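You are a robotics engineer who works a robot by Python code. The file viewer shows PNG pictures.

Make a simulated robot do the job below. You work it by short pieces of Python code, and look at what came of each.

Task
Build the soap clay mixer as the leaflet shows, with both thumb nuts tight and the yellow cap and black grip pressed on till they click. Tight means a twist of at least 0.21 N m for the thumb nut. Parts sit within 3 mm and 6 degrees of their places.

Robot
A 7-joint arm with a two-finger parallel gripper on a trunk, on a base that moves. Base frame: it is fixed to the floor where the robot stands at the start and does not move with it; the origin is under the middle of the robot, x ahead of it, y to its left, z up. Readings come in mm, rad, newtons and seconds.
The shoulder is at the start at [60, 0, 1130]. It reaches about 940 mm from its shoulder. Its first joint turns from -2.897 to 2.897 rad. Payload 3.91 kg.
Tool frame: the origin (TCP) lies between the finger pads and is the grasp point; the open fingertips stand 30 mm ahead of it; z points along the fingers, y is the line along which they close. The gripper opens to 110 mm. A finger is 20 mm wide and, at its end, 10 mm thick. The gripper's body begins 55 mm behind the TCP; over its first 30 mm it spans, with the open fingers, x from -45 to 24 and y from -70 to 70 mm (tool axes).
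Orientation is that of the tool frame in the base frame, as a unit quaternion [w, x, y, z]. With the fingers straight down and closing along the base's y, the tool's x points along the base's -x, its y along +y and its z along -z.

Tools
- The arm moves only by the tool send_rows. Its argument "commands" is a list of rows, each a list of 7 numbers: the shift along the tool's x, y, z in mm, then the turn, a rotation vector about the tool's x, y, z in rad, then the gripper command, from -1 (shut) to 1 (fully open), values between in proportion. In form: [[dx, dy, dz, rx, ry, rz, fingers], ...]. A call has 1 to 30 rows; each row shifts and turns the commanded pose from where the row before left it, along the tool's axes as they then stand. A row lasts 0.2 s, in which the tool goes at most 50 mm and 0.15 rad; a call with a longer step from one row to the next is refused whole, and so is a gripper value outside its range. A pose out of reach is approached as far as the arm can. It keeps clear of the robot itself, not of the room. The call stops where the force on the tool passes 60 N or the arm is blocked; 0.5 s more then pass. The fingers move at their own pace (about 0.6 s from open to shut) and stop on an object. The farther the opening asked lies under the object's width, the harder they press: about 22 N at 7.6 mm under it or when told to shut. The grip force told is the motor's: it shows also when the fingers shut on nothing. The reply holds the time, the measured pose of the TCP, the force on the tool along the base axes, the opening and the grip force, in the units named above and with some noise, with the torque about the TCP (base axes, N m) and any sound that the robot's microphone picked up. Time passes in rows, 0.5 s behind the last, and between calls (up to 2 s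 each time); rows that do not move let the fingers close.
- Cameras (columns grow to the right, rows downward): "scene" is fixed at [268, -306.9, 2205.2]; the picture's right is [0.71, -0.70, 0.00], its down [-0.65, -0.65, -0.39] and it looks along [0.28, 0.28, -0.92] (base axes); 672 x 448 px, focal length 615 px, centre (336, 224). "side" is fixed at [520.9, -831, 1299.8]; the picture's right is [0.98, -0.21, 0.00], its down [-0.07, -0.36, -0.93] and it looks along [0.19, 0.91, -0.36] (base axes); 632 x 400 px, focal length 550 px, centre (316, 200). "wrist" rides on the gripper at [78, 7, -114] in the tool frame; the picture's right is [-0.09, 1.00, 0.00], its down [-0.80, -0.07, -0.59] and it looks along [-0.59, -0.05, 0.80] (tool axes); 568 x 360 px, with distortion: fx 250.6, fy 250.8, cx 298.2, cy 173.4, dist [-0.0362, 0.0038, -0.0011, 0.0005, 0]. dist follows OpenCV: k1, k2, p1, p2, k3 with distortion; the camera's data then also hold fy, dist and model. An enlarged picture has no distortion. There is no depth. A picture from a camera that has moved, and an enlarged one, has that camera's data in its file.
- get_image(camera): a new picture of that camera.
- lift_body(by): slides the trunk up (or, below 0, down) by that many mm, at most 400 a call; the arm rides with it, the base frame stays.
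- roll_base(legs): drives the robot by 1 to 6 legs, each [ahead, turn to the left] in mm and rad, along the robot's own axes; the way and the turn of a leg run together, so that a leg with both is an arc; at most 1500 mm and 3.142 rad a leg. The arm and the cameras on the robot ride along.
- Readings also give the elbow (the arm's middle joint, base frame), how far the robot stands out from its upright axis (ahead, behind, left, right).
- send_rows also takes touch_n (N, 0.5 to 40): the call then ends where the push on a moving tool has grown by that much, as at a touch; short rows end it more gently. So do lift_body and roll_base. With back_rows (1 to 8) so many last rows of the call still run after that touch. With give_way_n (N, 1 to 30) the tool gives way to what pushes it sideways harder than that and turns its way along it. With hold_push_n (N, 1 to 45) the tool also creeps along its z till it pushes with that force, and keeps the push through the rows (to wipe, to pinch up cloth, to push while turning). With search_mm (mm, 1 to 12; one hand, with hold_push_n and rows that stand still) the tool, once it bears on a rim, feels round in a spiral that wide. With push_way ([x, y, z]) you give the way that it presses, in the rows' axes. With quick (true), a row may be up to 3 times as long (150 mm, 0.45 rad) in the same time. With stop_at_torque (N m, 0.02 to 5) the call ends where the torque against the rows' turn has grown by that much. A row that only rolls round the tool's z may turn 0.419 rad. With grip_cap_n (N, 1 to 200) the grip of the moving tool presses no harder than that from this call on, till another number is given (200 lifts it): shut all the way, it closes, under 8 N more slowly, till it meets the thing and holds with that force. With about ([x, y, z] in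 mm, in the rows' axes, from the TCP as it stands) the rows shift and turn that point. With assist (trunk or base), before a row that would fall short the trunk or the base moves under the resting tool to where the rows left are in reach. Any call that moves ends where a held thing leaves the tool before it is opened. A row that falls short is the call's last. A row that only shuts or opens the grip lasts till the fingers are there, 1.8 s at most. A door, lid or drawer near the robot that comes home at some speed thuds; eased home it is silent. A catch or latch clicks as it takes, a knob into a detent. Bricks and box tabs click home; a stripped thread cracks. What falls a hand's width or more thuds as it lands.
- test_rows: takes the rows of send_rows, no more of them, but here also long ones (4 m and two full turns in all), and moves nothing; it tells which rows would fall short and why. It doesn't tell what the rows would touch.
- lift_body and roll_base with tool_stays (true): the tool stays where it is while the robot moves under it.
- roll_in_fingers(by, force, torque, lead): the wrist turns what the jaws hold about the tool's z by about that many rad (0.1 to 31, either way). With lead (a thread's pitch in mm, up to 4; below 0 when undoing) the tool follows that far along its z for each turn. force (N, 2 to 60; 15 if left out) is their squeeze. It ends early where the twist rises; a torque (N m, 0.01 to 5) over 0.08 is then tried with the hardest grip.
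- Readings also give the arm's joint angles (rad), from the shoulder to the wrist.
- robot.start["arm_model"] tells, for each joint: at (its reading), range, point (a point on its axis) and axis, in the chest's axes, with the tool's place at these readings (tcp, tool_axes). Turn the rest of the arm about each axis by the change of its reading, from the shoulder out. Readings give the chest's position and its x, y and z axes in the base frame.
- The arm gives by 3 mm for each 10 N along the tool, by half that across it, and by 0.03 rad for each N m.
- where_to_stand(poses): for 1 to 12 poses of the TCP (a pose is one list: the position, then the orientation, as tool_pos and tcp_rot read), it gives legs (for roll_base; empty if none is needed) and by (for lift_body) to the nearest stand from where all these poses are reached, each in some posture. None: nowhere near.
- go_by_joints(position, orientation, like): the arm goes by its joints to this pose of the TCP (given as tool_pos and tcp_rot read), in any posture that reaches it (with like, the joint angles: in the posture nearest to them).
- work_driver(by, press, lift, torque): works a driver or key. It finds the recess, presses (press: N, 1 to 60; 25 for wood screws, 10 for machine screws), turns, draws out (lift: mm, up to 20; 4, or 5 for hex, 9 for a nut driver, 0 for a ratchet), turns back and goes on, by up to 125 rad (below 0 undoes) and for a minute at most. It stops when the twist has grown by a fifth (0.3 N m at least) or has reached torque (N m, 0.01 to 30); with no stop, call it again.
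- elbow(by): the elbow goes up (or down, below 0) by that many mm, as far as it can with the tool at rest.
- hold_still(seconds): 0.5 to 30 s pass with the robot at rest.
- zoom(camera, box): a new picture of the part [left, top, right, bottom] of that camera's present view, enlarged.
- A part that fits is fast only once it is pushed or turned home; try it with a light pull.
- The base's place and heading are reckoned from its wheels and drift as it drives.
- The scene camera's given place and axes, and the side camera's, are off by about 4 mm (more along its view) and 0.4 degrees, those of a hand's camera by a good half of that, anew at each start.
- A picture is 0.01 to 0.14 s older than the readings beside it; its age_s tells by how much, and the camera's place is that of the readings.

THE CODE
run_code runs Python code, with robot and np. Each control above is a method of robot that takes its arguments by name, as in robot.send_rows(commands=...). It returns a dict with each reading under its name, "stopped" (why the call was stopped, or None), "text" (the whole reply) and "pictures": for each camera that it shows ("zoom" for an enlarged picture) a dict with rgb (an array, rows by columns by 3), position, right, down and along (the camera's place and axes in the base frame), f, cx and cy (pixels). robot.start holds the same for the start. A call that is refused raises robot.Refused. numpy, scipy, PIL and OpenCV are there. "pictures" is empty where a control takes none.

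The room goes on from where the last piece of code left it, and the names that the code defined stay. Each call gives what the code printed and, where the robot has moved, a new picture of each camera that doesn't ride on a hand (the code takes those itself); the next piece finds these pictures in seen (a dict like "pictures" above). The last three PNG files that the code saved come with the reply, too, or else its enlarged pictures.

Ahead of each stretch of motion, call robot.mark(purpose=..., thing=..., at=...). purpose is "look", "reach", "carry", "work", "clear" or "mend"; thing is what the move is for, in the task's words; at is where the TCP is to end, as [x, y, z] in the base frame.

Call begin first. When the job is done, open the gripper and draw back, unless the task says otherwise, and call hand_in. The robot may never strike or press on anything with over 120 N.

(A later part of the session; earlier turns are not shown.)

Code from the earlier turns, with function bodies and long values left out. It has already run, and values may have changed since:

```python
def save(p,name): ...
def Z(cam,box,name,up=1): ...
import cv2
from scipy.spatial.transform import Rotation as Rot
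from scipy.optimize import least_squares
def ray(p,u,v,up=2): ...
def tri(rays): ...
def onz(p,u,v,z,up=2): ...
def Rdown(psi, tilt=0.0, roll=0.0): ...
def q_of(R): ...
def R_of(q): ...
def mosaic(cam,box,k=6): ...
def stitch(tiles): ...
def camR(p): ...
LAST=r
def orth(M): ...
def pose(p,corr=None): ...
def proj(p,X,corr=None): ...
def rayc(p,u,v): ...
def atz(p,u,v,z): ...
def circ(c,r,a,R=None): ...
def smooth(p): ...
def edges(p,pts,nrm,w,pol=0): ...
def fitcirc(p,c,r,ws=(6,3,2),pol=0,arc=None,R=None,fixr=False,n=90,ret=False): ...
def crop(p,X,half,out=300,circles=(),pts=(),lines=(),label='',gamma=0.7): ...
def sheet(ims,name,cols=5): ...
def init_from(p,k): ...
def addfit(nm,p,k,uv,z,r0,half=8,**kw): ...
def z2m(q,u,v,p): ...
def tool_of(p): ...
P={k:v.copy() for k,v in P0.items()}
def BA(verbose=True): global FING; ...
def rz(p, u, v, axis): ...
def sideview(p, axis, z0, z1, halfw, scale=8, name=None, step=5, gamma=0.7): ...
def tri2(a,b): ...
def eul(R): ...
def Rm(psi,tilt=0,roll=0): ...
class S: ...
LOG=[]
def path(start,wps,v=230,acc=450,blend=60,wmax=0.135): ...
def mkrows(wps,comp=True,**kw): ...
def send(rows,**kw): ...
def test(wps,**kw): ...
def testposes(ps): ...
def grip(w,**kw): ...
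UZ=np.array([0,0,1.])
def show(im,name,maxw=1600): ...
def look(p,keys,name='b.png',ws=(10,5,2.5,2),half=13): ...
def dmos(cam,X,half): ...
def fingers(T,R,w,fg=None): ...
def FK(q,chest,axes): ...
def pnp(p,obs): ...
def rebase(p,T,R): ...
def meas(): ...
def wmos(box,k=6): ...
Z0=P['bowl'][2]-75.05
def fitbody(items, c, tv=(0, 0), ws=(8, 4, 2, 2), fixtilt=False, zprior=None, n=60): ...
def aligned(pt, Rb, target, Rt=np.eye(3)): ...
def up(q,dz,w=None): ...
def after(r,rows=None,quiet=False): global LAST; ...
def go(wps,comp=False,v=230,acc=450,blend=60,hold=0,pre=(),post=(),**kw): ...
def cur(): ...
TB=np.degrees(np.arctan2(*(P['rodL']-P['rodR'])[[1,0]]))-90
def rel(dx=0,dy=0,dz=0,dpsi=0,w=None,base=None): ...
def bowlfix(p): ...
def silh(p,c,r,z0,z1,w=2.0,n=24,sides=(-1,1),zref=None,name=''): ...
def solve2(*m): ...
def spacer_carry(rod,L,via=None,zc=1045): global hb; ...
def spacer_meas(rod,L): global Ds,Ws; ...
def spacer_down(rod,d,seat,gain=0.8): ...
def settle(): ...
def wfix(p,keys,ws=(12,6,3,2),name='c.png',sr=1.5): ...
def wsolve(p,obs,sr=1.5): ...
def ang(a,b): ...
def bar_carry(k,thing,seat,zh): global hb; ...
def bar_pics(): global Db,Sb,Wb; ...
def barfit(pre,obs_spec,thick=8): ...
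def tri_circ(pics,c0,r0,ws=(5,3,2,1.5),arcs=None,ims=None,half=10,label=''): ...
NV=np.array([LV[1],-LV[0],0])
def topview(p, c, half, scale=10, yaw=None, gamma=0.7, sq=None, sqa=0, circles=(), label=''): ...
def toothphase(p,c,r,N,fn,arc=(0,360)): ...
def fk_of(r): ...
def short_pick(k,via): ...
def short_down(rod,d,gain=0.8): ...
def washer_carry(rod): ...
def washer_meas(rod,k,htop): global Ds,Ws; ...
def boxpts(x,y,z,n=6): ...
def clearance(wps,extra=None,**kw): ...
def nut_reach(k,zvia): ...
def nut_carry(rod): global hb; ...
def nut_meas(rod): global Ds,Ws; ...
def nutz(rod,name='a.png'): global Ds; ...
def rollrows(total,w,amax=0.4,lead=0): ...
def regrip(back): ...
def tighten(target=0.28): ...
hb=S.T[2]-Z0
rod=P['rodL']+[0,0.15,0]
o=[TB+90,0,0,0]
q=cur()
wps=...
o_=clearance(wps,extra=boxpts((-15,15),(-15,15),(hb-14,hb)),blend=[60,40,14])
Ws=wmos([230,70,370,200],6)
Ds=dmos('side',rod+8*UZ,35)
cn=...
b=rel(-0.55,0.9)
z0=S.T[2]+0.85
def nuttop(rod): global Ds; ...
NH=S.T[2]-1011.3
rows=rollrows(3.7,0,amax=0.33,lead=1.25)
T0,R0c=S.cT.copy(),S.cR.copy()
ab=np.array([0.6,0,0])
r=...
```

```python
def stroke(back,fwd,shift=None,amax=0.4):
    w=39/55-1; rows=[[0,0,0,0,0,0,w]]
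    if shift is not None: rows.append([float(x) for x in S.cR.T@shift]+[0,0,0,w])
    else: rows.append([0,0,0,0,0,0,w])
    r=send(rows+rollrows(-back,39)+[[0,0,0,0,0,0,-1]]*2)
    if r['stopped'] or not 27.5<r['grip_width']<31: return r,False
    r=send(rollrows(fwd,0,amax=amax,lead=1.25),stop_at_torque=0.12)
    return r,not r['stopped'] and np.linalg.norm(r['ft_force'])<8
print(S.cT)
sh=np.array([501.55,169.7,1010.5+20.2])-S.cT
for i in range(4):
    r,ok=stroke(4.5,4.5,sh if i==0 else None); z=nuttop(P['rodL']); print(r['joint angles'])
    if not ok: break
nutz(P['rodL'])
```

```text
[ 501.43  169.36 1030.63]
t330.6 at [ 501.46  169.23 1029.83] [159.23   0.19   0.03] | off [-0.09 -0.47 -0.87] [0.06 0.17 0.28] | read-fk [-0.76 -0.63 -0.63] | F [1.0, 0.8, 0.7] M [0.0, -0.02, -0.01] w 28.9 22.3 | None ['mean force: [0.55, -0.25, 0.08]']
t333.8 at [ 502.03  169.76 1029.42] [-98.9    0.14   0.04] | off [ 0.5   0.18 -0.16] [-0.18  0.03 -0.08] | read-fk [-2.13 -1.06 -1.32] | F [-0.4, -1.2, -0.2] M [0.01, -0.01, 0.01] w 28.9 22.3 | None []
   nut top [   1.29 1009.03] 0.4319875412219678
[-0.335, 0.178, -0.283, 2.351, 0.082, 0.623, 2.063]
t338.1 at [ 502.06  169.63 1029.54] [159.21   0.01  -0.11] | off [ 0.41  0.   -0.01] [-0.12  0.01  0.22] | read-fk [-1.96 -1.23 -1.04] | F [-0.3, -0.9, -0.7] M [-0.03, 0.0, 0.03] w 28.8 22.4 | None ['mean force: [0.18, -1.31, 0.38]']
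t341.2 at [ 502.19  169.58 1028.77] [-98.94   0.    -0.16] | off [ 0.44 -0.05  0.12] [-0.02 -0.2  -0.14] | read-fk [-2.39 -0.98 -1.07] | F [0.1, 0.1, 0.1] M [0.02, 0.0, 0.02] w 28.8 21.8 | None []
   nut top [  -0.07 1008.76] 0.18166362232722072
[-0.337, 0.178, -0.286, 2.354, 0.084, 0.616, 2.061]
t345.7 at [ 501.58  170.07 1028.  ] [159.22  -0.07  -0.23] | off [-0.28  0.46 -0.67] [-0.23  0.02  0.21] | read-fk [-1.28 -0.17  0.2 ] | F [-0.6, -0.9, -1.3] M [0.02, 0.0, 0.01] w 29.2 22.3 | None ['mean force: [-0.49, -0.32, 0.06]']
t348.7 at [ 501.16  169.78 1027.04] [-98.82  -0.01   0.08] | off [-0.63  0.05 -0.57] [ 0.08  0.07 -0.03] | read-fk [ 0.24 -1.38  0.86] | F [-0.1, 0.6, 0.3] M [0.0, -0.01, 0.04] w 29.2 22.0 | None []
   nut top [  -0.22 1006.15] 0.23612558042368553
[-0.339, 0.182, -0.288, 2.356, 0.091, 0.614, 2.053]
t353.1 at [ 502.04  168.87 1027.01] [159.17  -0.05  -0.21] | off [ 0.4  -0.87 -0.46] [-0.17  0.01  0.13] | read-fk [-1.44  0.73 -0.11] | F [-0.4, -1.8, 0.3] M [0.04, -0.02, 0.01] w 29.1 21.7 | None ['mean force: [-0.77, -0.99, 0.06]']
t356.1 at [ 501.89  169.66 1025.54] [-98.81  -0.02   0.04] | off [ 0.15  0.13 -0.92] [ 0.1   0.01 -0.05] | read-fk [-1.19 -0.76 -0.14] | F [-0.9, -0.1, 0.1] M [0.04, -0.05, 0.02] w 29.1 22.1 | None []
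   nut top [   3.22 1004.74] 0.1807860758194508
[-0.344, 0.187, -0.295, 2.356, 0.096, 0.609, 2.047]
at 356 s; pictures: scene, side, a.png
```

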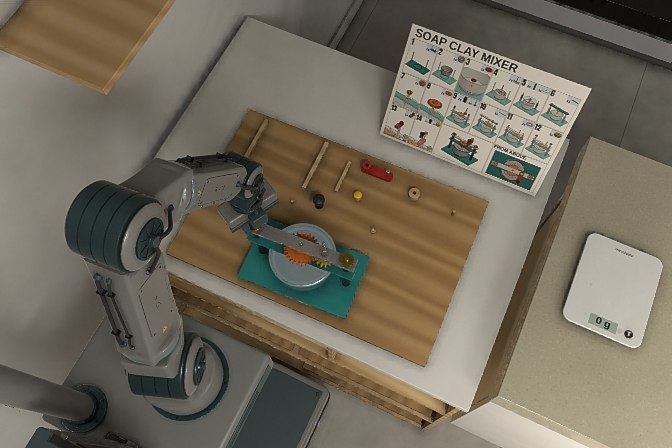

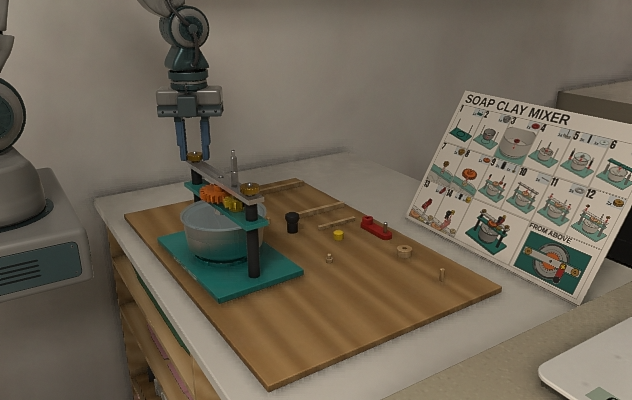

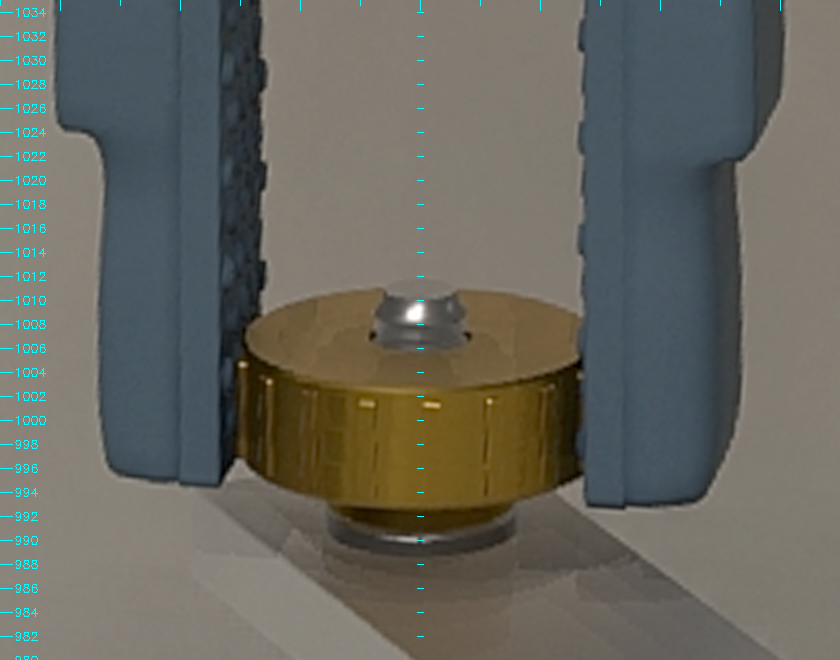

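```python
w=39/55-1
r=send([[0,0,0,0,0,0,w]]*2+rollrows(-4.5,39)+[[0,0,0,0,0,0,-1]]*2)
psi0=eul(S.R)[0]
rows=[[0,0,a*1.25/(2*np.pi),0,0,a,-1] for a in [0.15,0.3,0.35,0.35,0.3,0.25,0.2,0.15]+[0.1]*18]
r=send(rows,stop_at_torque=0.1); print('turned',np.radians((psi0-eul(S.R)[0])%360)); print(r['joint angles'])
nutz(P['rodL']); Wn0=wmos([250,120,345,185],6)
```

```text
t360.5 at [ 501.14  169.24 1026.8 ] [159.15  -0.1   -0.02] | off [-0.64 -0.32  0.57] [-0.   -0.11  0.09] | read-fk [-0.14 -0.64 -1.  ] | F [-0.1, -0.7, -0.3] M [-0.02, 0.01, 0.03] w 29.1 22.4 | None ['mean force: [-0.02, -0.56, -0.03]']
t364.5 at [ 502.22  168.68 1026.34] [-6.35  0.29  0.05] | off [ 0.6 -0.8  0. ] [-0.03 -0.27  3.6 ] | read-fk [-1.62  0.32 -0.64] | F [0.9, -0.3, -0.4] M [-0.07, -0.02, -0.1] w 29.1 22.2 | stopped in row 18: the torque grew by the amount asked; the commanded pose is now the measured one []
turned 2.888498548332931
[-0.117, 0.176, -0.051, 2.358, 0.01, 0.604, 0.517]
at 364 s; pictures: scene, side, a.png
```

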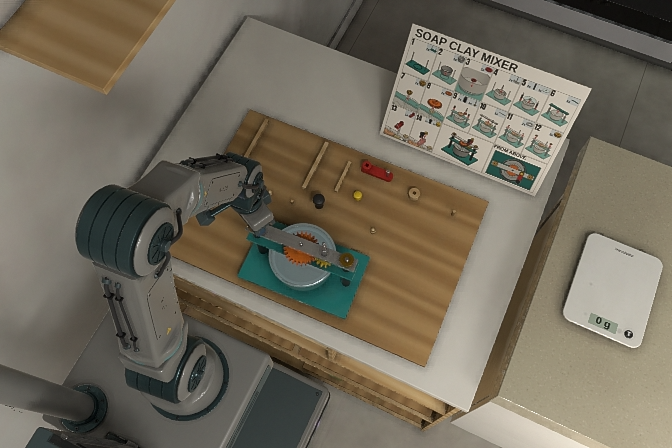

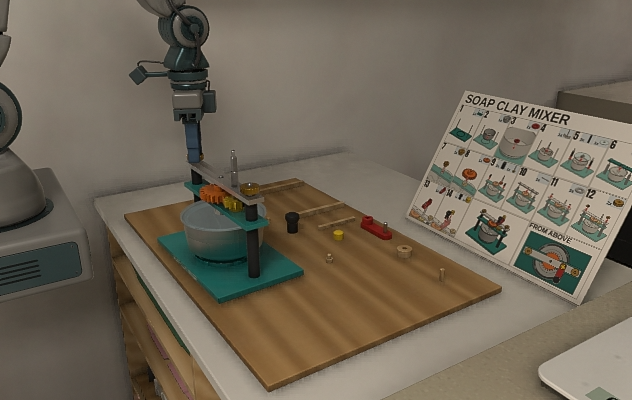

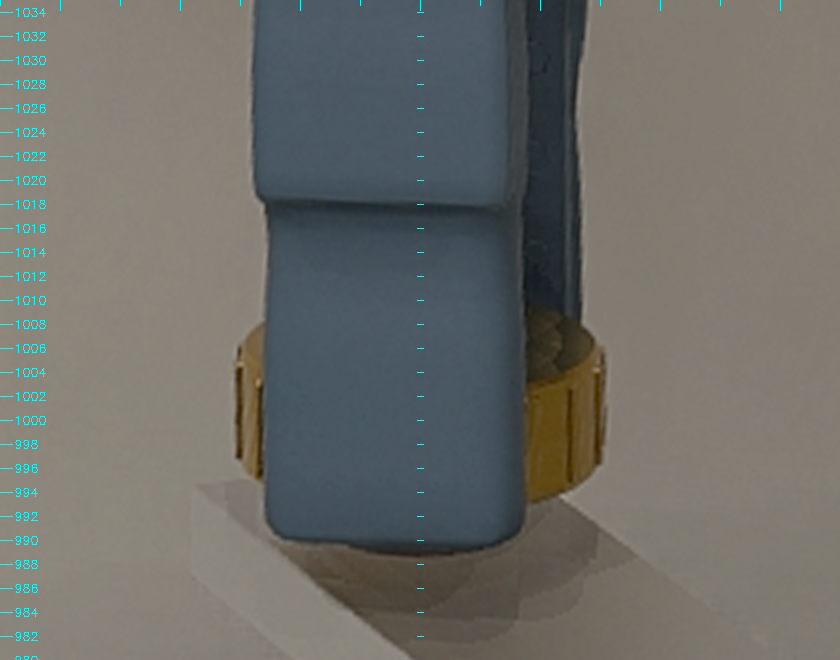

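```python
print(S.T,S.cT,eul(S.R))
print(LAST.keys() if isinstance(LAST,dict) else LAST)
print({k:np.round(v,1) for k,v in P.items()})
```

```text
[ 502.22  168.68 1026.34] [ 502.22  168.68 1026.34] [-6.35  0.29  0.05]
dict_keys(['stopped', 'text', 't', 'tool_pos', 'tcp_rot', 'ft_force', 'moment', 'grip_width', 'grip_force', 'joint angles', 'elbow', "joints allow a turn about the tool's z of", 'trunk travel left (down, up)', 'robot x, y, heading', 'stands out', 'chest position', 'chest axes', 'stopped in row 18', 'pictures'])
{'long1': array([573.5, 383.3, 926.7]), 'long2': array([595.1, 327.4, 926.7]), 'short1': array([616.8, 271.5, 866.5]), 'short2': array([638.5, 215.5, 866.5]), 'bush': array([583.1, 263.1, 848.9]), 'washA': array([539. , 384.1, 834.1]), 'tealL': array([649.5, 413.6, 852.8]), 'tealC': array([687.4, 315.7, 852.8]), 'tealP': array([707. , 265.4, 852.8]), 'tealR': array([725.4, 217.8, 852.8]), 'greyL': array([720.4, 440.5, 852.8]), 'greyC': array([758.4, 342.6, 852.8]), 'greyP': array([778.1, 292.7, 852.7]), 'greyR': array([796.4, 244.7, 852.8]), 'washB': array([753.2, 168.7, 842.5]), 'cap': array([763.7, 114.1, 848.2]), 'grip': array([681.3, 165.8, 871. ]), 'crankH': array([834.8, 152.3, 854.6]), 'crankP': array([855.1, 100. , 865. ]), 'nut1': array([693.9,  86.9, 846.9]), 'nut2': array([776.2,  -6.9, 847. ]), 'redpeg': array([723.6,  23.2, 847.5]), 'pinion': array([865.2,  19.4, 949.9]), 'paddle': array([893.7, -82.2, 964.9]), 'gear': array([ 773.2, -118.4,  854.9]), 'lid': array([ 629.9, -163.2,  853.9]), 'rodL': array([ 501.6,  169.6, 1010.9]), 'rodR': array([ 584.4,  -23.4, 1010.9]), 'bFL': array([563. , 227.3, 845.9]), 'bFR': array([668.6, -18.9, 846. ]), 'bNL': array([417.6, 164.4, 845.9]), 'bNR': array([523.4, -81.2, 845.9]), 'rodLb': array([505.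 , 177.5, 848.7]), 'rodRb': array([588.3, -15. , 847.4]), 'bowl': array([456.3, 284.6, 907.8]), 'red': array([723.8,  23.3, 844.8]), 'holeP': array([564.3,  22.8, 948.7]), 'top': array([543.8,  73.2, 993.7]), 'ptop': array([ 564.1,   23.3, 1051.8])}
at 364 s; pictures: none, as the robot has not moved
```

```python
robot.mark(purpose='work',thing='left thumb nut',at=[502.2,168.7,1026.3])
r=send([[0,0,0,0,0,0.05,-1]]*12,stop_at_torque=0.3)
print(r['text'])
Wn1=wmos([240,100,350,200],4) if False else None
```

```text
t368.8 at [ 501.54  169.16 1026.16] [-39.84   0.13  -0.04] | off [-0.68  0.48 -0.18] [0.03 0.15 0.89] | read-fk [-0.74  0.44 -0.86] | F [-0.1, -0.8, 0.1] M [-0.04, -0.01, 0.13] w 29.5 22.2 | None []
t: 368.8
tool_pos: [500.8, 169.6, 1025.3]
tcp_rot: [0.001, 0.341, 0.94, 0.001]
ft_force: [-0.1, -0.8, 0.1]
moment: [-0.04, -0.01, 0.13]
grip_width: 29.5
grip_force: 22.2
joint angles: [-0.199, 0.178, -0.138, 2.358, 0.04, 0.606, 1.073]
elbow: [284.8, 82.7, 1496.4]
joints allow a turn about the tool's z of: [2.967, -5.236]
trunk travel left (down, up): [-574.0, 36.0]
robot x, y, heading: [139.4, 14.1, 0.346]
stands out: [455.0, 256.0, 258.0, 258.0]
chest position: [138.5, 12.8, 1128.6]
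chest axes: [[0.9403, 0.3404, 0.0001], [-0.3404, 0.9403, -0.0001], [-0.0001, 0.0001, 1.0]]
(box, k=6)
at 369 s; pictures: scene, side
```

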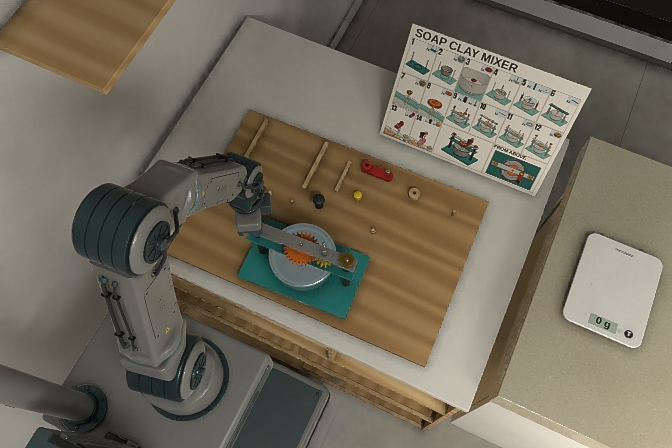

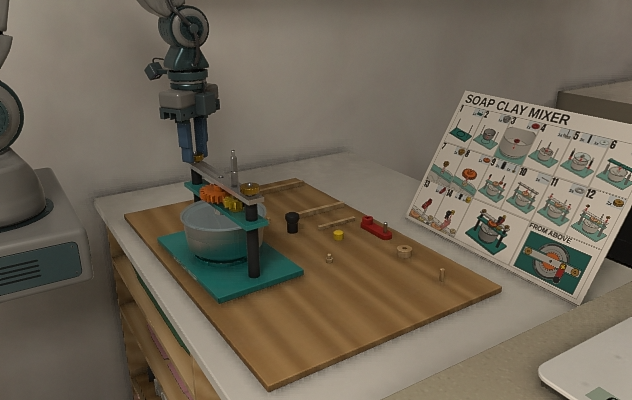

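```python
Wn1=wmos([240,100,350,200],6)
r=send([[0,0,0,0,0,0.05,-1]]*10,stop_at_torque=0.3)
Wn2=wmos([240,100,350,200],6)
c=[*P['rodL'][:2],1005.3]
sheet([topview(W,c,19,13,label=n) for W,n in((Wn0,'0'),(Wn1,'1'),(Wn2,'2'))],'nutL.png',3)
```

```text
t371.1 at [ 501.51  169.25 1025.56] [-68.48   0.23  -0.04] | off [-0.7   0.57 -0.78] [-0.12  0.16  0.9 ] | read-fk [-0.51  0.15 -0.36] | F [0.3, -0.7, 0.7] M [-0.02, -0.01, 0.19] w 29.1 21.9 | None []
at 371 s; pictures: scene, side, nutL.png
```

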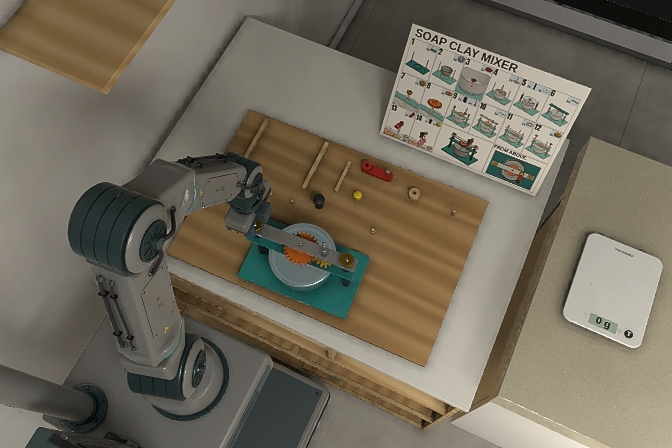

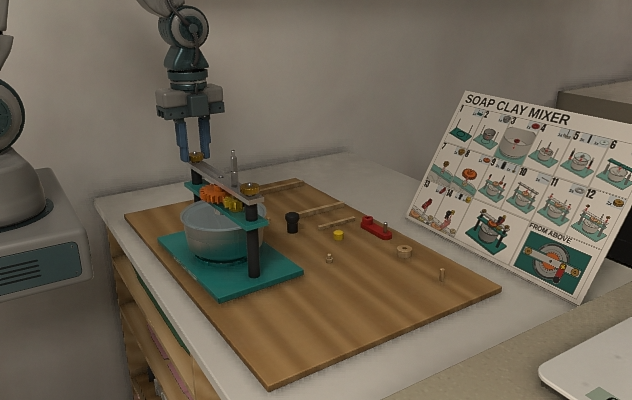

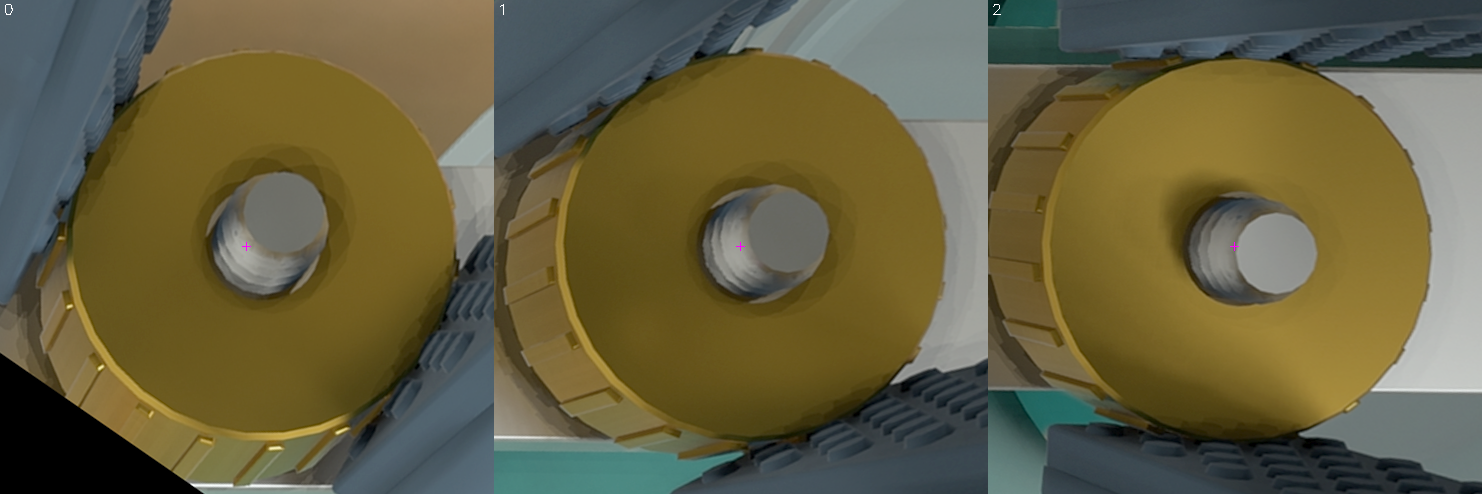

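```python
r=send([[0,0,0,0,0,0.06,-1]]*3,stop_at_torque=0.3)
if r['moment'][2]<0.225: r=send([[0,0,0,0,0,0.03,-1]]*2,stop_at_torque=0.3)
Wn3=wmos([240,100,350,200],6)
sheet([topview(W,c,19,13,label=n) for W,n in((Wn1,'1'),(Wn2,'2'),(Wn3,'3'))],'nutL.png',3)
```

```text
t371.9 at [ 502.06  169.96 1026.05] [-78.81   0.27  -0.17] | off [-0.16  1.28 -0.29] [-0.15  0.06  0.88] | read-fk [-1.16 -0.06 -0.85] | F [-0.6, -0.1, 0.0] M [0.01, 0.0, 0.18] w 29.4 21.3 | None []
t372.7 at [ 501.51  170.42 1026.19] [-82.54   0.24  -0.1 ] | off [-0.71  1.75 -0.15] [-0.15  0.15  0.58] | read-fk [-0.71 -1.22 -1.29] | F [0.9, 0.1, -0.7] M [0.0, 0.01, 0.17] w 29.2 21.8 | None []
at 373 s; pictures: scene, side, nutL.png
```

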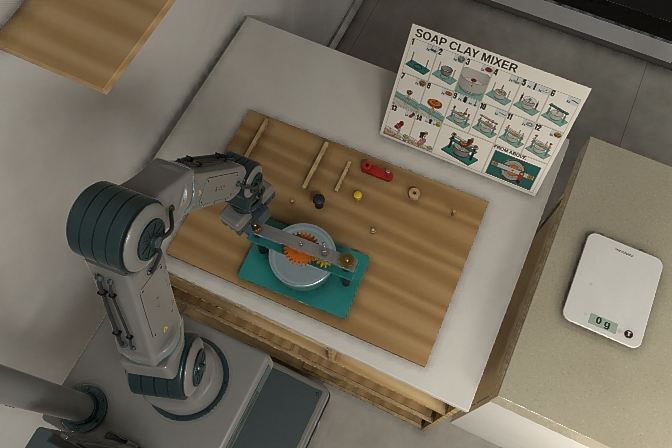

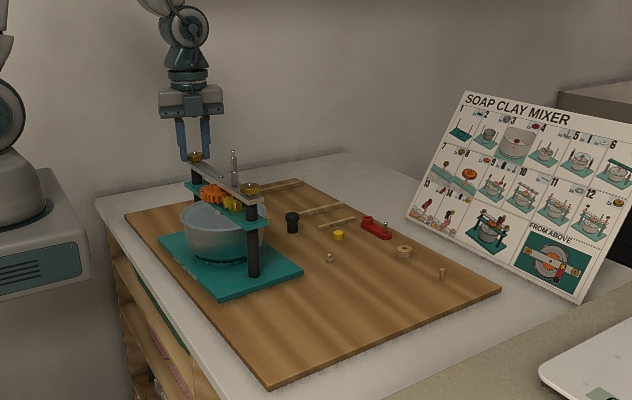

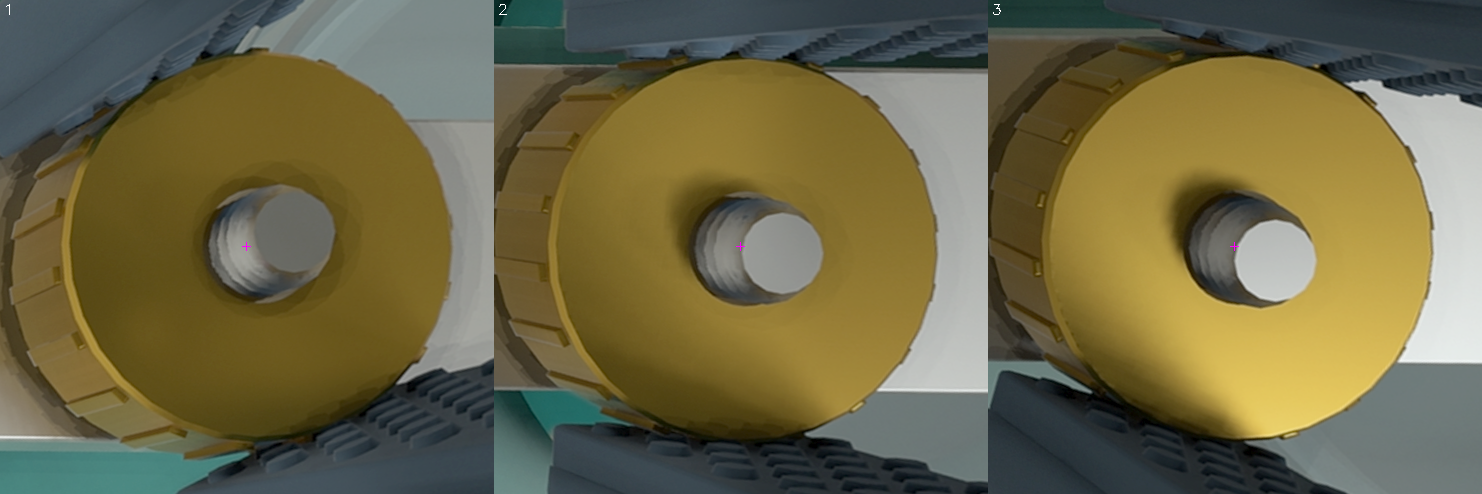

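```python
r=send([[0,0,0,0,0,0,-1]]*2)
m0=r['moment'][2]; print(r['text'])
r=send([[0,0,0,0,0,0.04,-1]]*8,stop_at_torque=0.24-m0*0.9)
print(r['text'])
```

```text
t373.1 at [ 501.51  170.46 1026.19] [-82.6    0.24  -0.1 ] | off [-0.71  1.79 -0.15] [-0.15  0.15  0.53] | read-fk [-0.71 -1.26 -1.29] | F [0.1, -0.1, 0.1] M [0.01, -0.02, 0.09] w 29.2 21.7 | None ['mean force: [-0.29, 0.32, 0.23]']
t: 373.1
tool_pos: [500.8, 169.2, 1024.9]
tcp_rot: [0.001, 0.661, 0.75, -0.001]
ft_force: [0.1, -0.1, 0.1]
mean force: [-0.29, 0.32, 0.23]
moment: [0.01, -0.02, 0.09]
grip_width: 29.2
grip_force: 21.7
joint angles: [-0.311, 0.183, -0.253, 2.356, 0.072, 0.609, 1.792]
elbow: [284.2, 90.8, 1495.1]
joints allow a turn about the tool's z of: [2.269, -5.934]
trunk travel left (down, up): [-574.0, 36.0]
robot x, y, heading: [139.4, 14.1, 0.346]
stands out: [454.0, 256.0, 258.0, 258.0]
chest position: [138.6, 12.8, 1128.6]
chest axes: [[0.9403, 0.3405, 0.0], [-0.3405, 0.9403, -0.0001], [0.0, 0.0001, 1.0]]
t375.8 at [ 502.05  169.39 1025.7 ] [-100.71    0.1    -0.07] | off [ 0.01  0.27 -0.61] [-0.    0.2   0.64] | read-fk [-1.05 -0.59 -0.9 ] | F [-0.2, -0.3, 0.2] M [0.03, 0.0, 0.18] w 28.9 22.0 | None []
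t: 375.8
tool_pos: [501.0, 168.8, 1024.8]
tcp_rot: [0.001, 0.769, 0.639, -0.001]
ft_force: [-0.2, -0.3, 0.2]
moment: [0.03, 0.0, 0.18]
grip_width: 28.9
grip_force: 22.0
joint angles: [-0.353, 0.187, -0.304, 2.356, 0.094, 0.609, 2.082]
elbow: [281.1, 93.4, 1496.8]
joints allow a turn about the tool's z of: [1.92, -6.283]
trunk travel left (down, up): [-574.0, 36.0]
robot x, y, heading: [139.4, 14.1, 0.346]
stands out: [464.0, 256.0, 258.0, 258.0]
chest position: [138.6, 12.8, 1128.6]
chest axes: [[0.9403, 0.3405, 0.0], [-0.3405, 0.9403, -0.0001], [0.0, 0.0001, 1.0]]
at 376 s; pictures: scene, side
```

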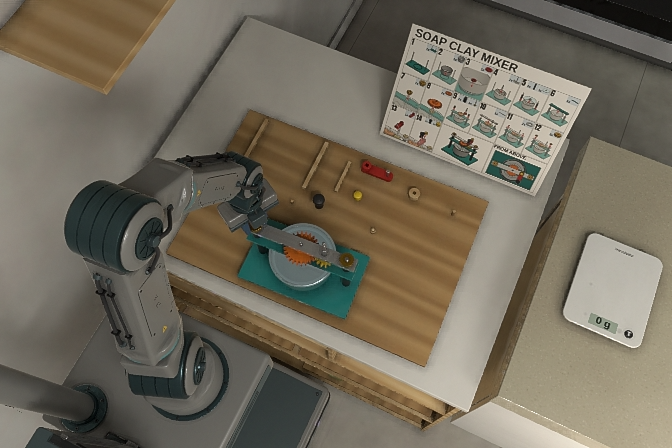

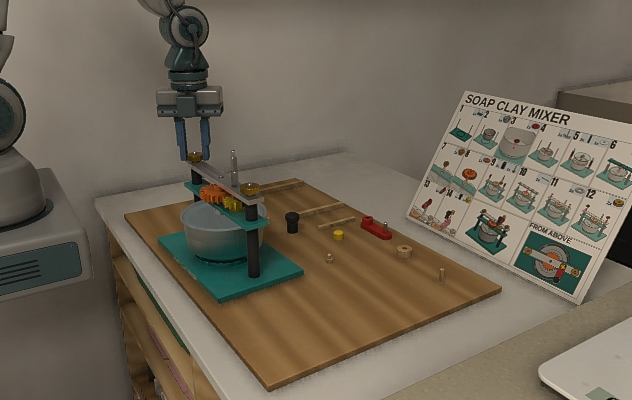

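```python
Wn4=wmos([240,100,350,200],6)
robot.mark(purpose='work',thing='left thumb nut',at=[502.0,169.2,1026.0])
r=robot.roll_in_fingers(by=0.8,force=60,torque=0.26,lead=1.25)
after(r); S.w=r['grip_width']; print(r['text'])
Wn5=wmos([240,100,350,200],6)
sheet([topview(W,c,19,13,label=n) for W,n in((Wn3,'3'),(Wn4,'4'),(Wn5,'5'))],'nutL.png',3)
```

```text
t380.9 at [ 501.51  169.04 1025.59] [-147.02    0.     -0.1 ] | off [-0.53 -0.08 -0.71] [  0.14   0.11 -45.66] | read-fk [-1.81 -1.24 -0.19] | F [0.2, -0.2, 0.6] M [-0.02, -0.01, -0.02] w 45.1 0.0 | None ['mean force: [0.02, 0.03, 0.26]', 'fingers rolled: 0.803', 'strokes: 1']
t: 380.9
tool_pos: [499.7, 167.8, 1025.4]
tcp_rot: [0.001, 0.959, 0.284, 0.0]
ft_force: [0.2, -0.2, 0.6]
mean force: [0.02, 0.03, 0.26]
moment: [-0.02, -0.01, -0.02]
grip_width: 45.1
grip_force: 0.0
joint angles: [-0.476, 0.195, -0.438, 2.358, 0.141, 0.611, 2.843]
elbow: [279.8, 103.7, 1495.8]
trunk travel left (down, up): [-574.0, 36.0]
robot x, y, heading: [139.4, 14.1, 0.346]
stands out: [496.0, 256.0, 258.0, 258.0]
chest position: [138.6, 12.8, 1128.6]
chest axes: [[0.9402, 0.3405, 0.0], [-0.3405, 0.9402, -0.0001], [0.0, 0.0001, 1.0]]
fingers rolled: 0.803
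strokes: 1
at 381 s; pictures: scene, side, nutL.png
```

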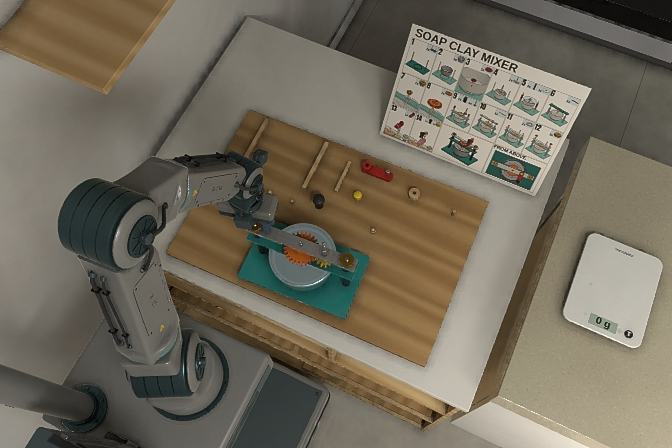

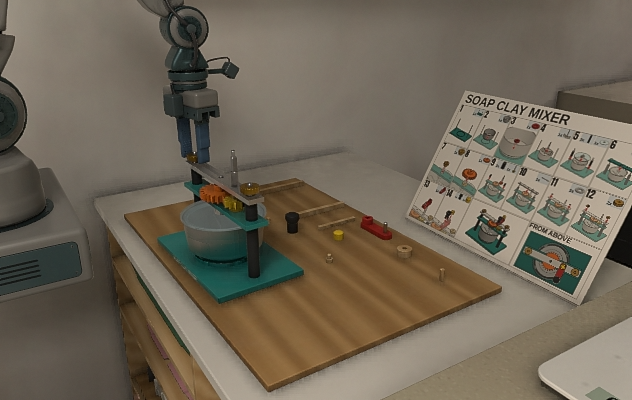

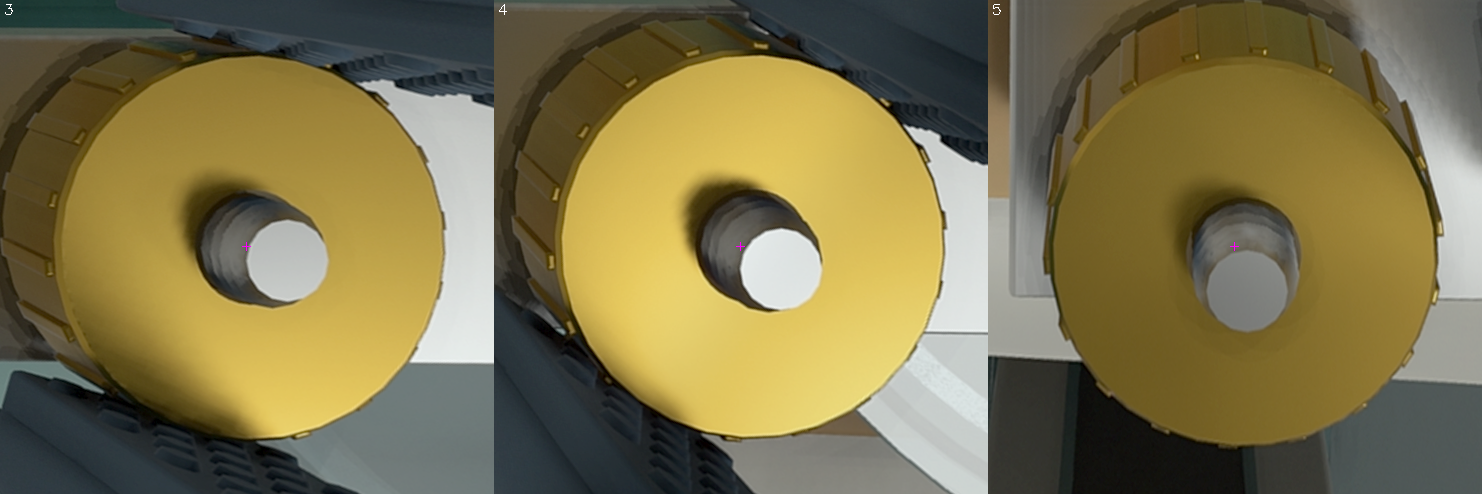

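```python
for i,l in enumerate(LOG[-75:]):
    print(len(LOG)-75+i,np.round(l[2],1),np.round(eul(l[3]),1))
```

```text
63 [ 583.9  -23.6 1067.9] [23.  -0.  -0.1]
64 [584.6 -24.1 996.3] [22.9  0.   0. ]
65 [584.3 -24.  995.6] [22.9 -0.1 -0. ]
66 [865.1  19.6 913.9] [22.  -0.3 -0. ]
67 [865.7  20.2 914.6] [22.  -0.1  0. ]
68 [ 564.    23.5 1038.9] [23.  -0.   0.1]
69 [ 565.1   23.  1017. ] [23.1  0.   0.1]
70 [ 564.9   22.8 1016.4] [23.1 -0.1  0.1]
71 [757.9 343.1 872.8] [111.1   0.    0.1]
72 [757.5 342.9 871.5] [111.1   0.   -0.1]
73 [ 542.2   72.9 1085.5] [113.1  -0.2   0. ]
74 [ 543.1   73.9 1046. ] [113.2  -0.2   0.1]
75 [ 542.9   75.  1009.9] [113.1  -0.1  -0. ]
76 [ 542.8   74.2 1009.7] [113.1  -0.1  -0.1]
77 [538.5 385.3 868.4] [23.4  0.2 -0.2]
78 [537.8 384.  862.2] [23.5 -0.   0. ]
79 [537.9 384.  862.2] [23.5 -0.  -0. ]
80 [ 501.8  168.9 1045.2] [23.4  0.  -0. ]
81 [ 501.9  169.8 1020.6] [23.5  0.   0. ]
82 [ 502.   170.  1020.2] [23.4 -0.   0. ]
83 [752.9 168.9 870.2] [21.3  0.1  0.1]
84 [753.8 169.1 870.6] [21.3  0.2  0.1]
85 [ 584.3  -23.6 1043. ] [23.   0.1 -0.1]
86 [ 583.8  -24.6 1021. ] [22.8  0.1 -0. ]
87 [ 583.8  -24.7 1020.9] [23.3  0.1 -0. ]
88 [775.8  -6.8 866.2] [23.4 -0.2 -0.3]
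89 [776.6  -6.8 866.7] [23.4 -0.1 -0.2]
90 [ 584.3  -23.1 1047.9] [23.4 -0.  -0.1]
91 [ 584.   -23.4 1042.2] [23.3 -0.1 -0.1]
92 [ 584.8  -23.2 1030.7] [-168.1   -0.4   -0.1]
93 [ 584.   -24.3 1026.2] [141.2  -0.7   0.8]
94 [ 584.4  -23.9 1025.9] [22.1  1.   0.3]
95 [ 584.7  -23.6 1026.1] [22.  -0.1  0.1]
96 [ 584.8  -23.4 1025.1] [-170.7    0.2    0.1]
97 [ 584.6  -23.4 1025.3] [157.5   0.2   0.1]
98 [ 584.8  -23.6 1026.4] [66.5 -0.1 -0. ]
99 [ 584.4  -23.1 1026.2] [42.5 -0.1 -0.1]
100 [ 584.8  -23.9 1026.6] [37.9 -0.1 -0. ]
101 [ 584.6  -24.1 1026.5] [33.4 -0.2 -0.1]
102 [ 585.3  -23.7 1027. ] [24. -0.  0.]
103 [ 585.   -23.8 1026.2] [12.6 -0.1  0. ]
104 [ 585.1  -23.5 1026.1] [ 1.  -0.   0.1]
105 [ 584.2  -23.9 1026.5] [-10.6   0.    0.3]
106 [ 584.8  -23.5 1026.8] [-22.    0.    0.2]
107 [ 584.6  -24.3 1026.7] [-30.2   0.    0.2]
108 [ 584.9  -23.9 1026.5] [-41.7  -0.    0.1]
109 [ 584.7  -23.5 1026.3] [-53.1   0.    0.2]
110 [ 584.9  -23.5 1026.6] [-64.7   0.    0. ]
111 [ 584.6  -24.  1026.9] [-74.2  -0.    0. ]
112 [ 584.5  -23.1 1026.2] [-97.   -0.1   0.2]
113 [ 584.5  -23.6 1026.3] [-97.5  -0.1   0.1]
114 [ 585.2  -22.6 1026.5] [-127.     0.2    0. ]
115 [ 585.1  -22.7 1026.5] [-127.1    0.2    0. ]
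116 [694.9  87.  868. ] [-34.8   0.    0.1]
117 [693.7  86.9 867.1] [-34.8  -0.    0.1]
118 [ 502.3  169.3 1047.7] [113.    0.1   0. ]
119 [ 501.6  170.3 1032.1] [112.9   0.1   0.1]
120 [ 502.   168.9 1031.6] [-98.8   0.2   0. ]
121 [ 501.5  169.2 1029.8] [159.2   0.2   0. ]
122 [ 502.   169.8 1029.4] [-98.9   0.1   0. ]
123 [ 502.1  169.6 1029.5] [159.2   0.   -0.1]
124 [ 502.2  169.6 1028.8] [-98.9   0.   -0.2]
125 [ 501.6  170.1 1028. ] [159.2  -0.1  -0.2]
126 [ 501.2  169.8 1027. ] [-98.8  -0.    0.1]
127 [ 502.   168.9 1027. ] [159.2  -0.   -0.2]
128 [ 501.9  169.7 1025.5] [-98.8  -0.    0. ]
129 [ 501.1  169.2 1026.8] [159.1  -0.1  -0. ]
130 [ 502.2  168.7 1026.3] [-6.4  0.3  0.1]
131 [ 501.5  169.2 1026.2] [-39.8   0.1  -0. ]
132 [ 501.5  169.3 1025.6] [-68.5   0.2  -0. ]
133 [ 502.1  170.  1026.1] [-78.8   0.3  -0.2]
134 [ 501.5  170.4 1026.2] [-82.5   0.2  -0.1]
135 [ 501.5  170.5 1026.2] [-82.6   0.2  -0.1]
136 [ 502.   169.4 1025.7] [-100.7    0.1   -0.1]
137 [ 501.5  169.  1025.6] [-147.     0.    -0.1]
at 381 s; pictures: none, as the robot has not moved
```

```python
D=dmos('side',[*P['rodL'][:2],1005],45)
show(D['rgb'],'d.png'); print(D['rgb'].shape)
```

```text
(400, 632, 3)
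at 381 s; pictures: d.png
```

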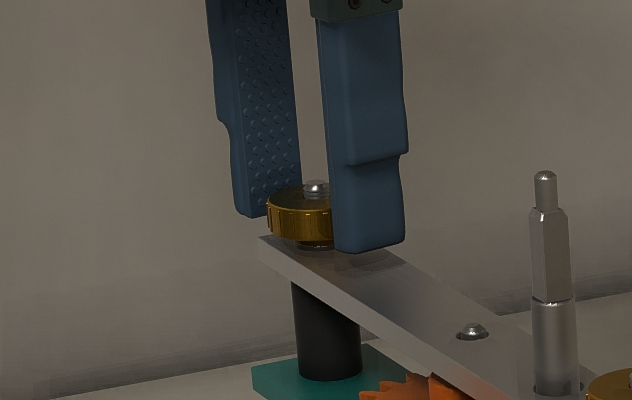

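```python
robot.mark(purpose='work',thing='left thumb nut',at=[501.8,169.6,1023.6])
w=40/55-1
rows=rollrows(-2.2,40)
# spread the small shift (centre on the rod, 2 mm deeper) over the back stroke
d=np.array([501.7,169.6,1023.6])-S.cT; Rk=S.cR.copy()
for q in rows:
    q[:3]=[float(x) for x in Rk.T@(d/len(rows))]; Rk=Rk@Rot.from_rotvec(q[3:6]).as_matrix()
r=send(rows+[[0,0,0,0,0,0,-1]]*2)
if not r['stopped'] and 28<r['grip_width']<31:
    Wn6=wmos([240,100,350,200],6)
    r=send([[0,0,0,0,0,0.05,-1]]*10,stop_at_torque=0.225)
    Wn7=wmos([240,100,350,200],6)
    sheet([topview(W,c,19,13,label=n) for W,n in((Wn5,'5'),(Wn6,'6'),(Wn7,'7'))],'nutL.png',3)
```

```text
t383.4 at [ 502.2   169.   1024.22] [-20.68   0.14  -0.07] | off [ 0.5  -0.6   0.62] [ 0.1  -0.11  0.29] | read-fk [-1.3  -0.2   0.38] | F [-1.6, -3.8, 0.9] M [0.01, -0.03, 0.04] w 28.8 22.1 | None ['mean force: [-1.6, -3.8, 0.64]']
t387.0 at [ 501.54  169.35 1024.11] [-49.07   0.18   0.07] | off [-0.16 -0.25  0.51] [-0.09 -0.01  0.54] | read-fk [-1.14 -0.15  0.59] | F [-1.7, -3.4, 0.9] M [0.0, 0.02, 0.21] w 29.1 22.4 | None []
at 387 s; pictures: scene, side, nutL.png
```

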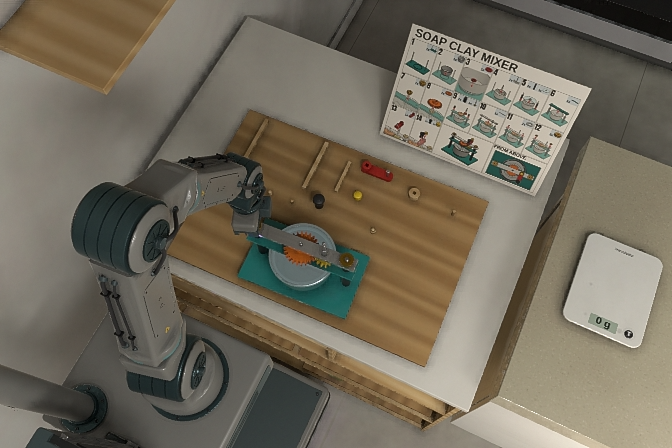

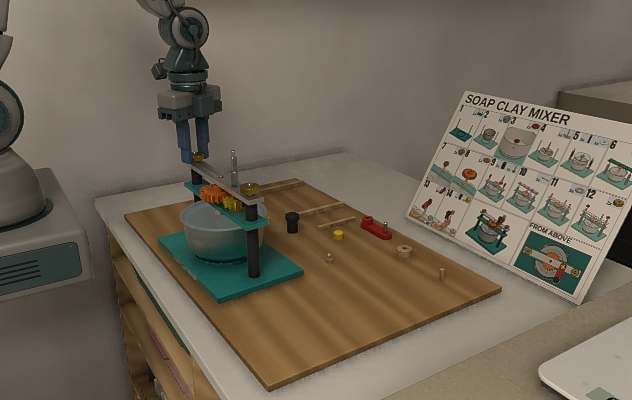

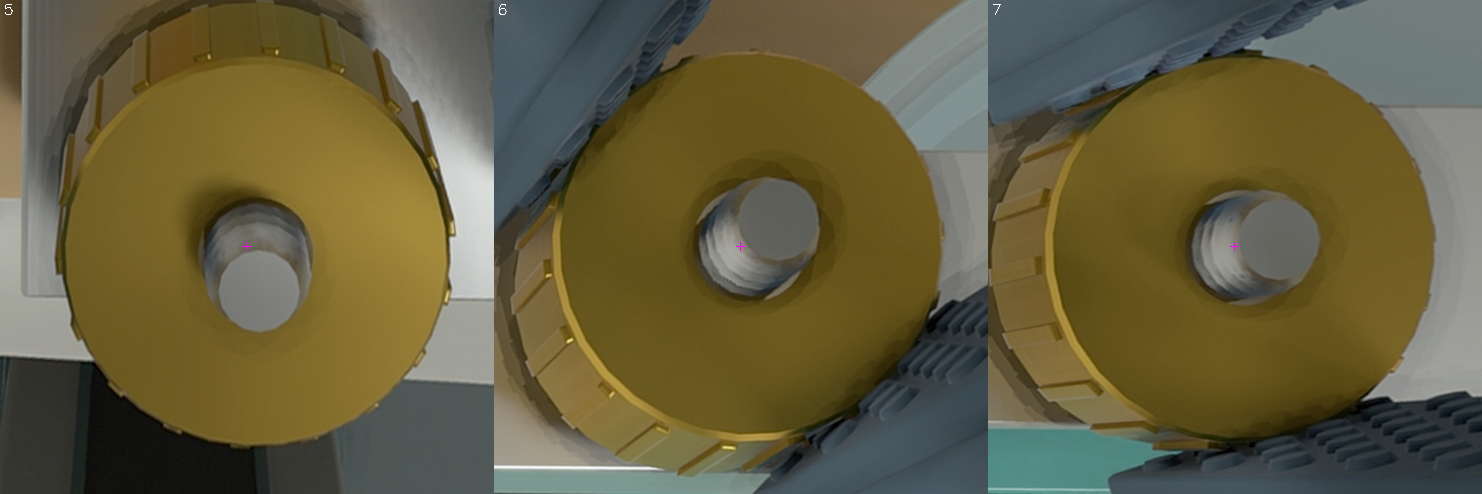

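```python
ms=[]
for i in range(14):
    q=robot.get_image(camera='wrist'); ms.append((q.get('t'),*(q.get('moment') or [np.nan]*3)))
print(np.array(ms,float))
def ribphase(W,ztop=1006.4,plot=None):
    cc,rr,e=fitcirc(W,[*P['rodL'][:2],ztop],14.6,ws=(14,8,4))
    o,R=pose(W); a0=np.arctan2(o[1]-cc[1],o[0]-cc[0]); a=a0+np.radians(np.arange(-50,50,0.1))
    zs=np.arange(-1.5,-8,-0.25)
    X=np.stack([cc[0]+15.2*np.cos(a)[None]+0*zs[:,None],cc[1]+15.2*np.sin(a)[None]+0*zs[:,None],ztop+zs[:,None]+0*a[None]],-1)
    Q=proj(W,X).astype(np.float32); im=cv2.remap(W['rgb'],Q[...,0],Q[...,1],cv2.INTER_CUBIC).astype(float).mean(-1)
    g=np.abs(np.gradient(np.log(im.mean(0)+5))); z=(g*np.exp(1j*18*a)).sum()
    return np.degrees(np.angle(z))/18,abs(z)/g.sum(),cc,rr
for n,W in enumerate([Wn0,Wn1,Wn2,Wn3,Wn4,Wn5,Wn6,Wn7]): print(n,ribphase(W))
```

```text
[[nan nan nan nan]
 [nan nan nan nan]
 [nan nan nan nan]
 [nan nan nan nan]
 [nan nan nan nan]
 [nan nan nan nan]
 [nan nan nan nan]
 [nan nan nan nan]
 [nan nan nan nan]
 [nan nan nan nan]
 [nan nan nan nan]
 [nan nan nan nan]
 [nan nan nan nan]
 [nan nan nan nan]]
0 (np.float64(8.181999714940138), np.float64(0.517542667648248), array([ 501.71,  168.73, 1006.4 ]), np.float64(14.515297851780298))
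1 (np.float64(0.8973173511001983), np.float64(0.5009820271168659), array([ 501.64,  169.18, 1006.4 ]), np.float64(14.567122757376008))
2 (np.float64(-0.34004666246530835), np.float64(0.47198616395018667), array([ 501.4 ,  169.77, 1006.4 ]), np.float64(14.532131442710222))
3 (np.float64(-0.1629568641319442), np.float64(0.514269264491998), array([ 501.71,  169.84, 1006.4 ]), np.float64(14.597636815907293))
4 (np.float64(-1.2852462745725879), np.float64(0.4756642955751705), array([ 502.14,  169.43, 1006.4 ]), np.float64(14.573315807793524))
5 (np.float64(-2.3637541679116136), np.float64(0.49804758109665437), array([ 502.03,  169.39, 1006.4 ]), np.float64(15.001577333281704))
6 (np.float64(-1.251546892170951), np.float64(0.4921362474746102), array([ 501.45,  169.33, 1006.4 ]), np.float64(14.516568989951562))
7 (np.float64(-2.71293339705209), np.float64(0.49244939178194796), array([ 501.42,  169.54, 1006.4 ]), np.float64(14.545752172918672))
at 387 s; pictures: none, as the robot has not moved
```

```python
ms=[]
for i in range(8):
    q=robot.hold_still(seconds=0.5); ms.append((q['t'],*q['moment'],*q['ft_force'],q['grip_force'],q['joint angles'][6]))
print(np.array(ms,float)); after(q)
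```

```text
[[387.5   -0.05  -0.06   0.14  -1.1   -2.5    0.3   21.4    1.23]
 [388.    -0.02   0.     0.11  -1.4   -1.2    0.5   22.     1.23]
 [388.5   -0.04  -0.01   0.13  -0.8   -3.8    0.2   21.8    1.23]
 [389.    -0.05  -0.01   0.13  -1.7   -3.8    0.1   22.2    1.23]
 [389.5   -0.04  -0.02   0.09  -1.8   -2.9   -0.6   21.9    1.23]
 [390.    -0.03  -0.05   0.09  -2.3   -3.2    0.1   22.2    1.23]
 [390.5   -0.03  -0.02   0.11  -0.9   -2.8    0.    22.5    1.23]
 [391.    -0.04  -0.05   0.08  -1.4   -2.5   -0.2   21.7    1.23]]
t391.0 at [ 501.79  169.64 1024.15] [-49.35   0.16  -0.07] | off [0.09 0.04 0.55] [ 0.01 -0.1   0.26] | read-fk [-1.39 -0.44  0.55] | F [-1.4, -2.5, -0.2] M [-0.04, -0.05, 0.08] w 29.0 21.7 | None ['mean force: [-1.25, -2.97, 0.65]']
at 391 s; pictures: scene, side
```

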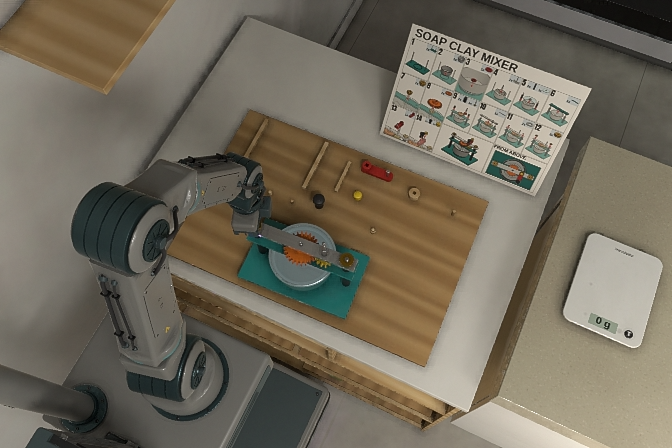

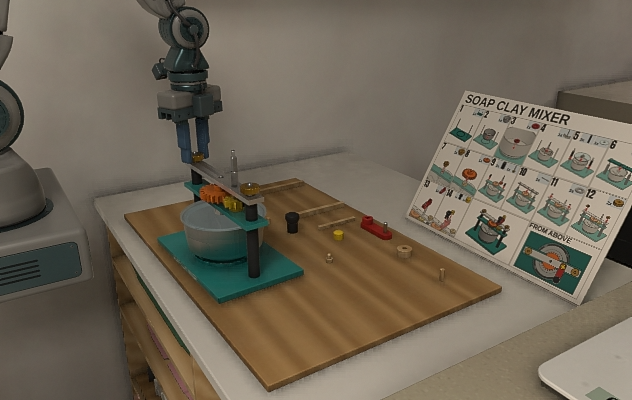

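```python
for i in range(14):
    q=robot.hold_still(seconds=0.5); ms.append((q['t'],*q['moment'],*q['ft_force'],q['grip_force'],q['joint angles'][6]))
M=np.array(ms,float); print(M[:,3]); after(q)
s=least_squares(lambda x:x[0]*np.exp(-(M[1:,0]-M[-1,0])*x[1])-M[1:,3],[0.05,0.1]); b=s.x[0]; print('baseline',s.x,np.std(s.fun), M[-8:,3].mean())
robot.mark(purpose='work',thing='left thumb nut',at=[501.8,169.6,1024])
r=send([[0,0,0,0,0,0.07,-1]]*5,stop_at_torque=round(0.225-b,3))
print(r['text'])
Wn8=wmos([240,100,350,200],6); print(ribphase(Wn8))
```

```text
[0.14 0.11 0.13 0.13 0.09 0.09 0.11 0.08 0.08 0.11 0.03 0.05 0.06 0.06 0.07 0.1  0.06 0.04 0.06 0.04 0.08 0.06]
t398.2 at [ 501.79  169.64 1024.1 ] [-49.46   0.16  -0.06] | off [-0.   -0.   -0.04] [-0.    0.   -0.11] | read-fk [-1.39 -0.34  0.6 ] | F [-1.9, -3.2, 0.2] M [-0.05, -0.04, 0.06] w 29.0 22.3 | None ['mean force: [-1.73, -2.57, 0.66]']
baseline [0.05 0.09] 0.019979020944465912 0.06375
t400.0 at [ 501.74  170.93 1024.44] [-63.92   0.05  -0.19] | off [-0.05  1.29  0.34] [ 0.11 -0.04  3.59] | read-fk [-1.14 -0.23 -1.04] | F [-0.1, -0.3, 0.9] M [0.01, 0.03, -0.16] w 29.0 21.4 | stopped in row 5: the torque grew by the amount asked; the commanded pose is now the measured one []
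t: 400.0
tool_pos: [500.6, 170.7, 1023.4]
tcp_rot: [0.002, 0.53, 0.848, -0.001]
ft_force: [-0.1, -0.3, 0.9]
moment: [0.01, 0.03, -0.16]
grip_width: 29.0
grip_force: 21.4
joint angles: [-0.264, 0.185, -0.204, 2.358, 0.065, 0.6, 1.473]
elbow: [288.0, 88.3, 1493.4]
joints allow a turn about the tool's z of: [2.618, -5.76]
trunk travel left (down, up): [-574.0, 36.0]
robot x, y, heading: [139.5, 14.1, 0.346]
stands out: [452.0, 256.0, 258.0, 258.0]
chest position: [138.6, 12.8, 1128.6]
chest axes: [[0.9402, 0.3405, 0.0], [-0.3405, 0.9402, -0.0001], [0.0, 0.0001, 1.0]]
stopped in row 5: the torque grew by the amount asked; the commanded pose is now the measured one
(np.float64(-2.8392657464087856), np.float64(0.4970506588063128), array([ 502.1 ,  170.43, 1006.4 ]), np.float64(14.577665788608599))
at 400 s; pictures: scene, side, 1030_zoom.png, 1031_zoom.png, 1032_zoom.png
```

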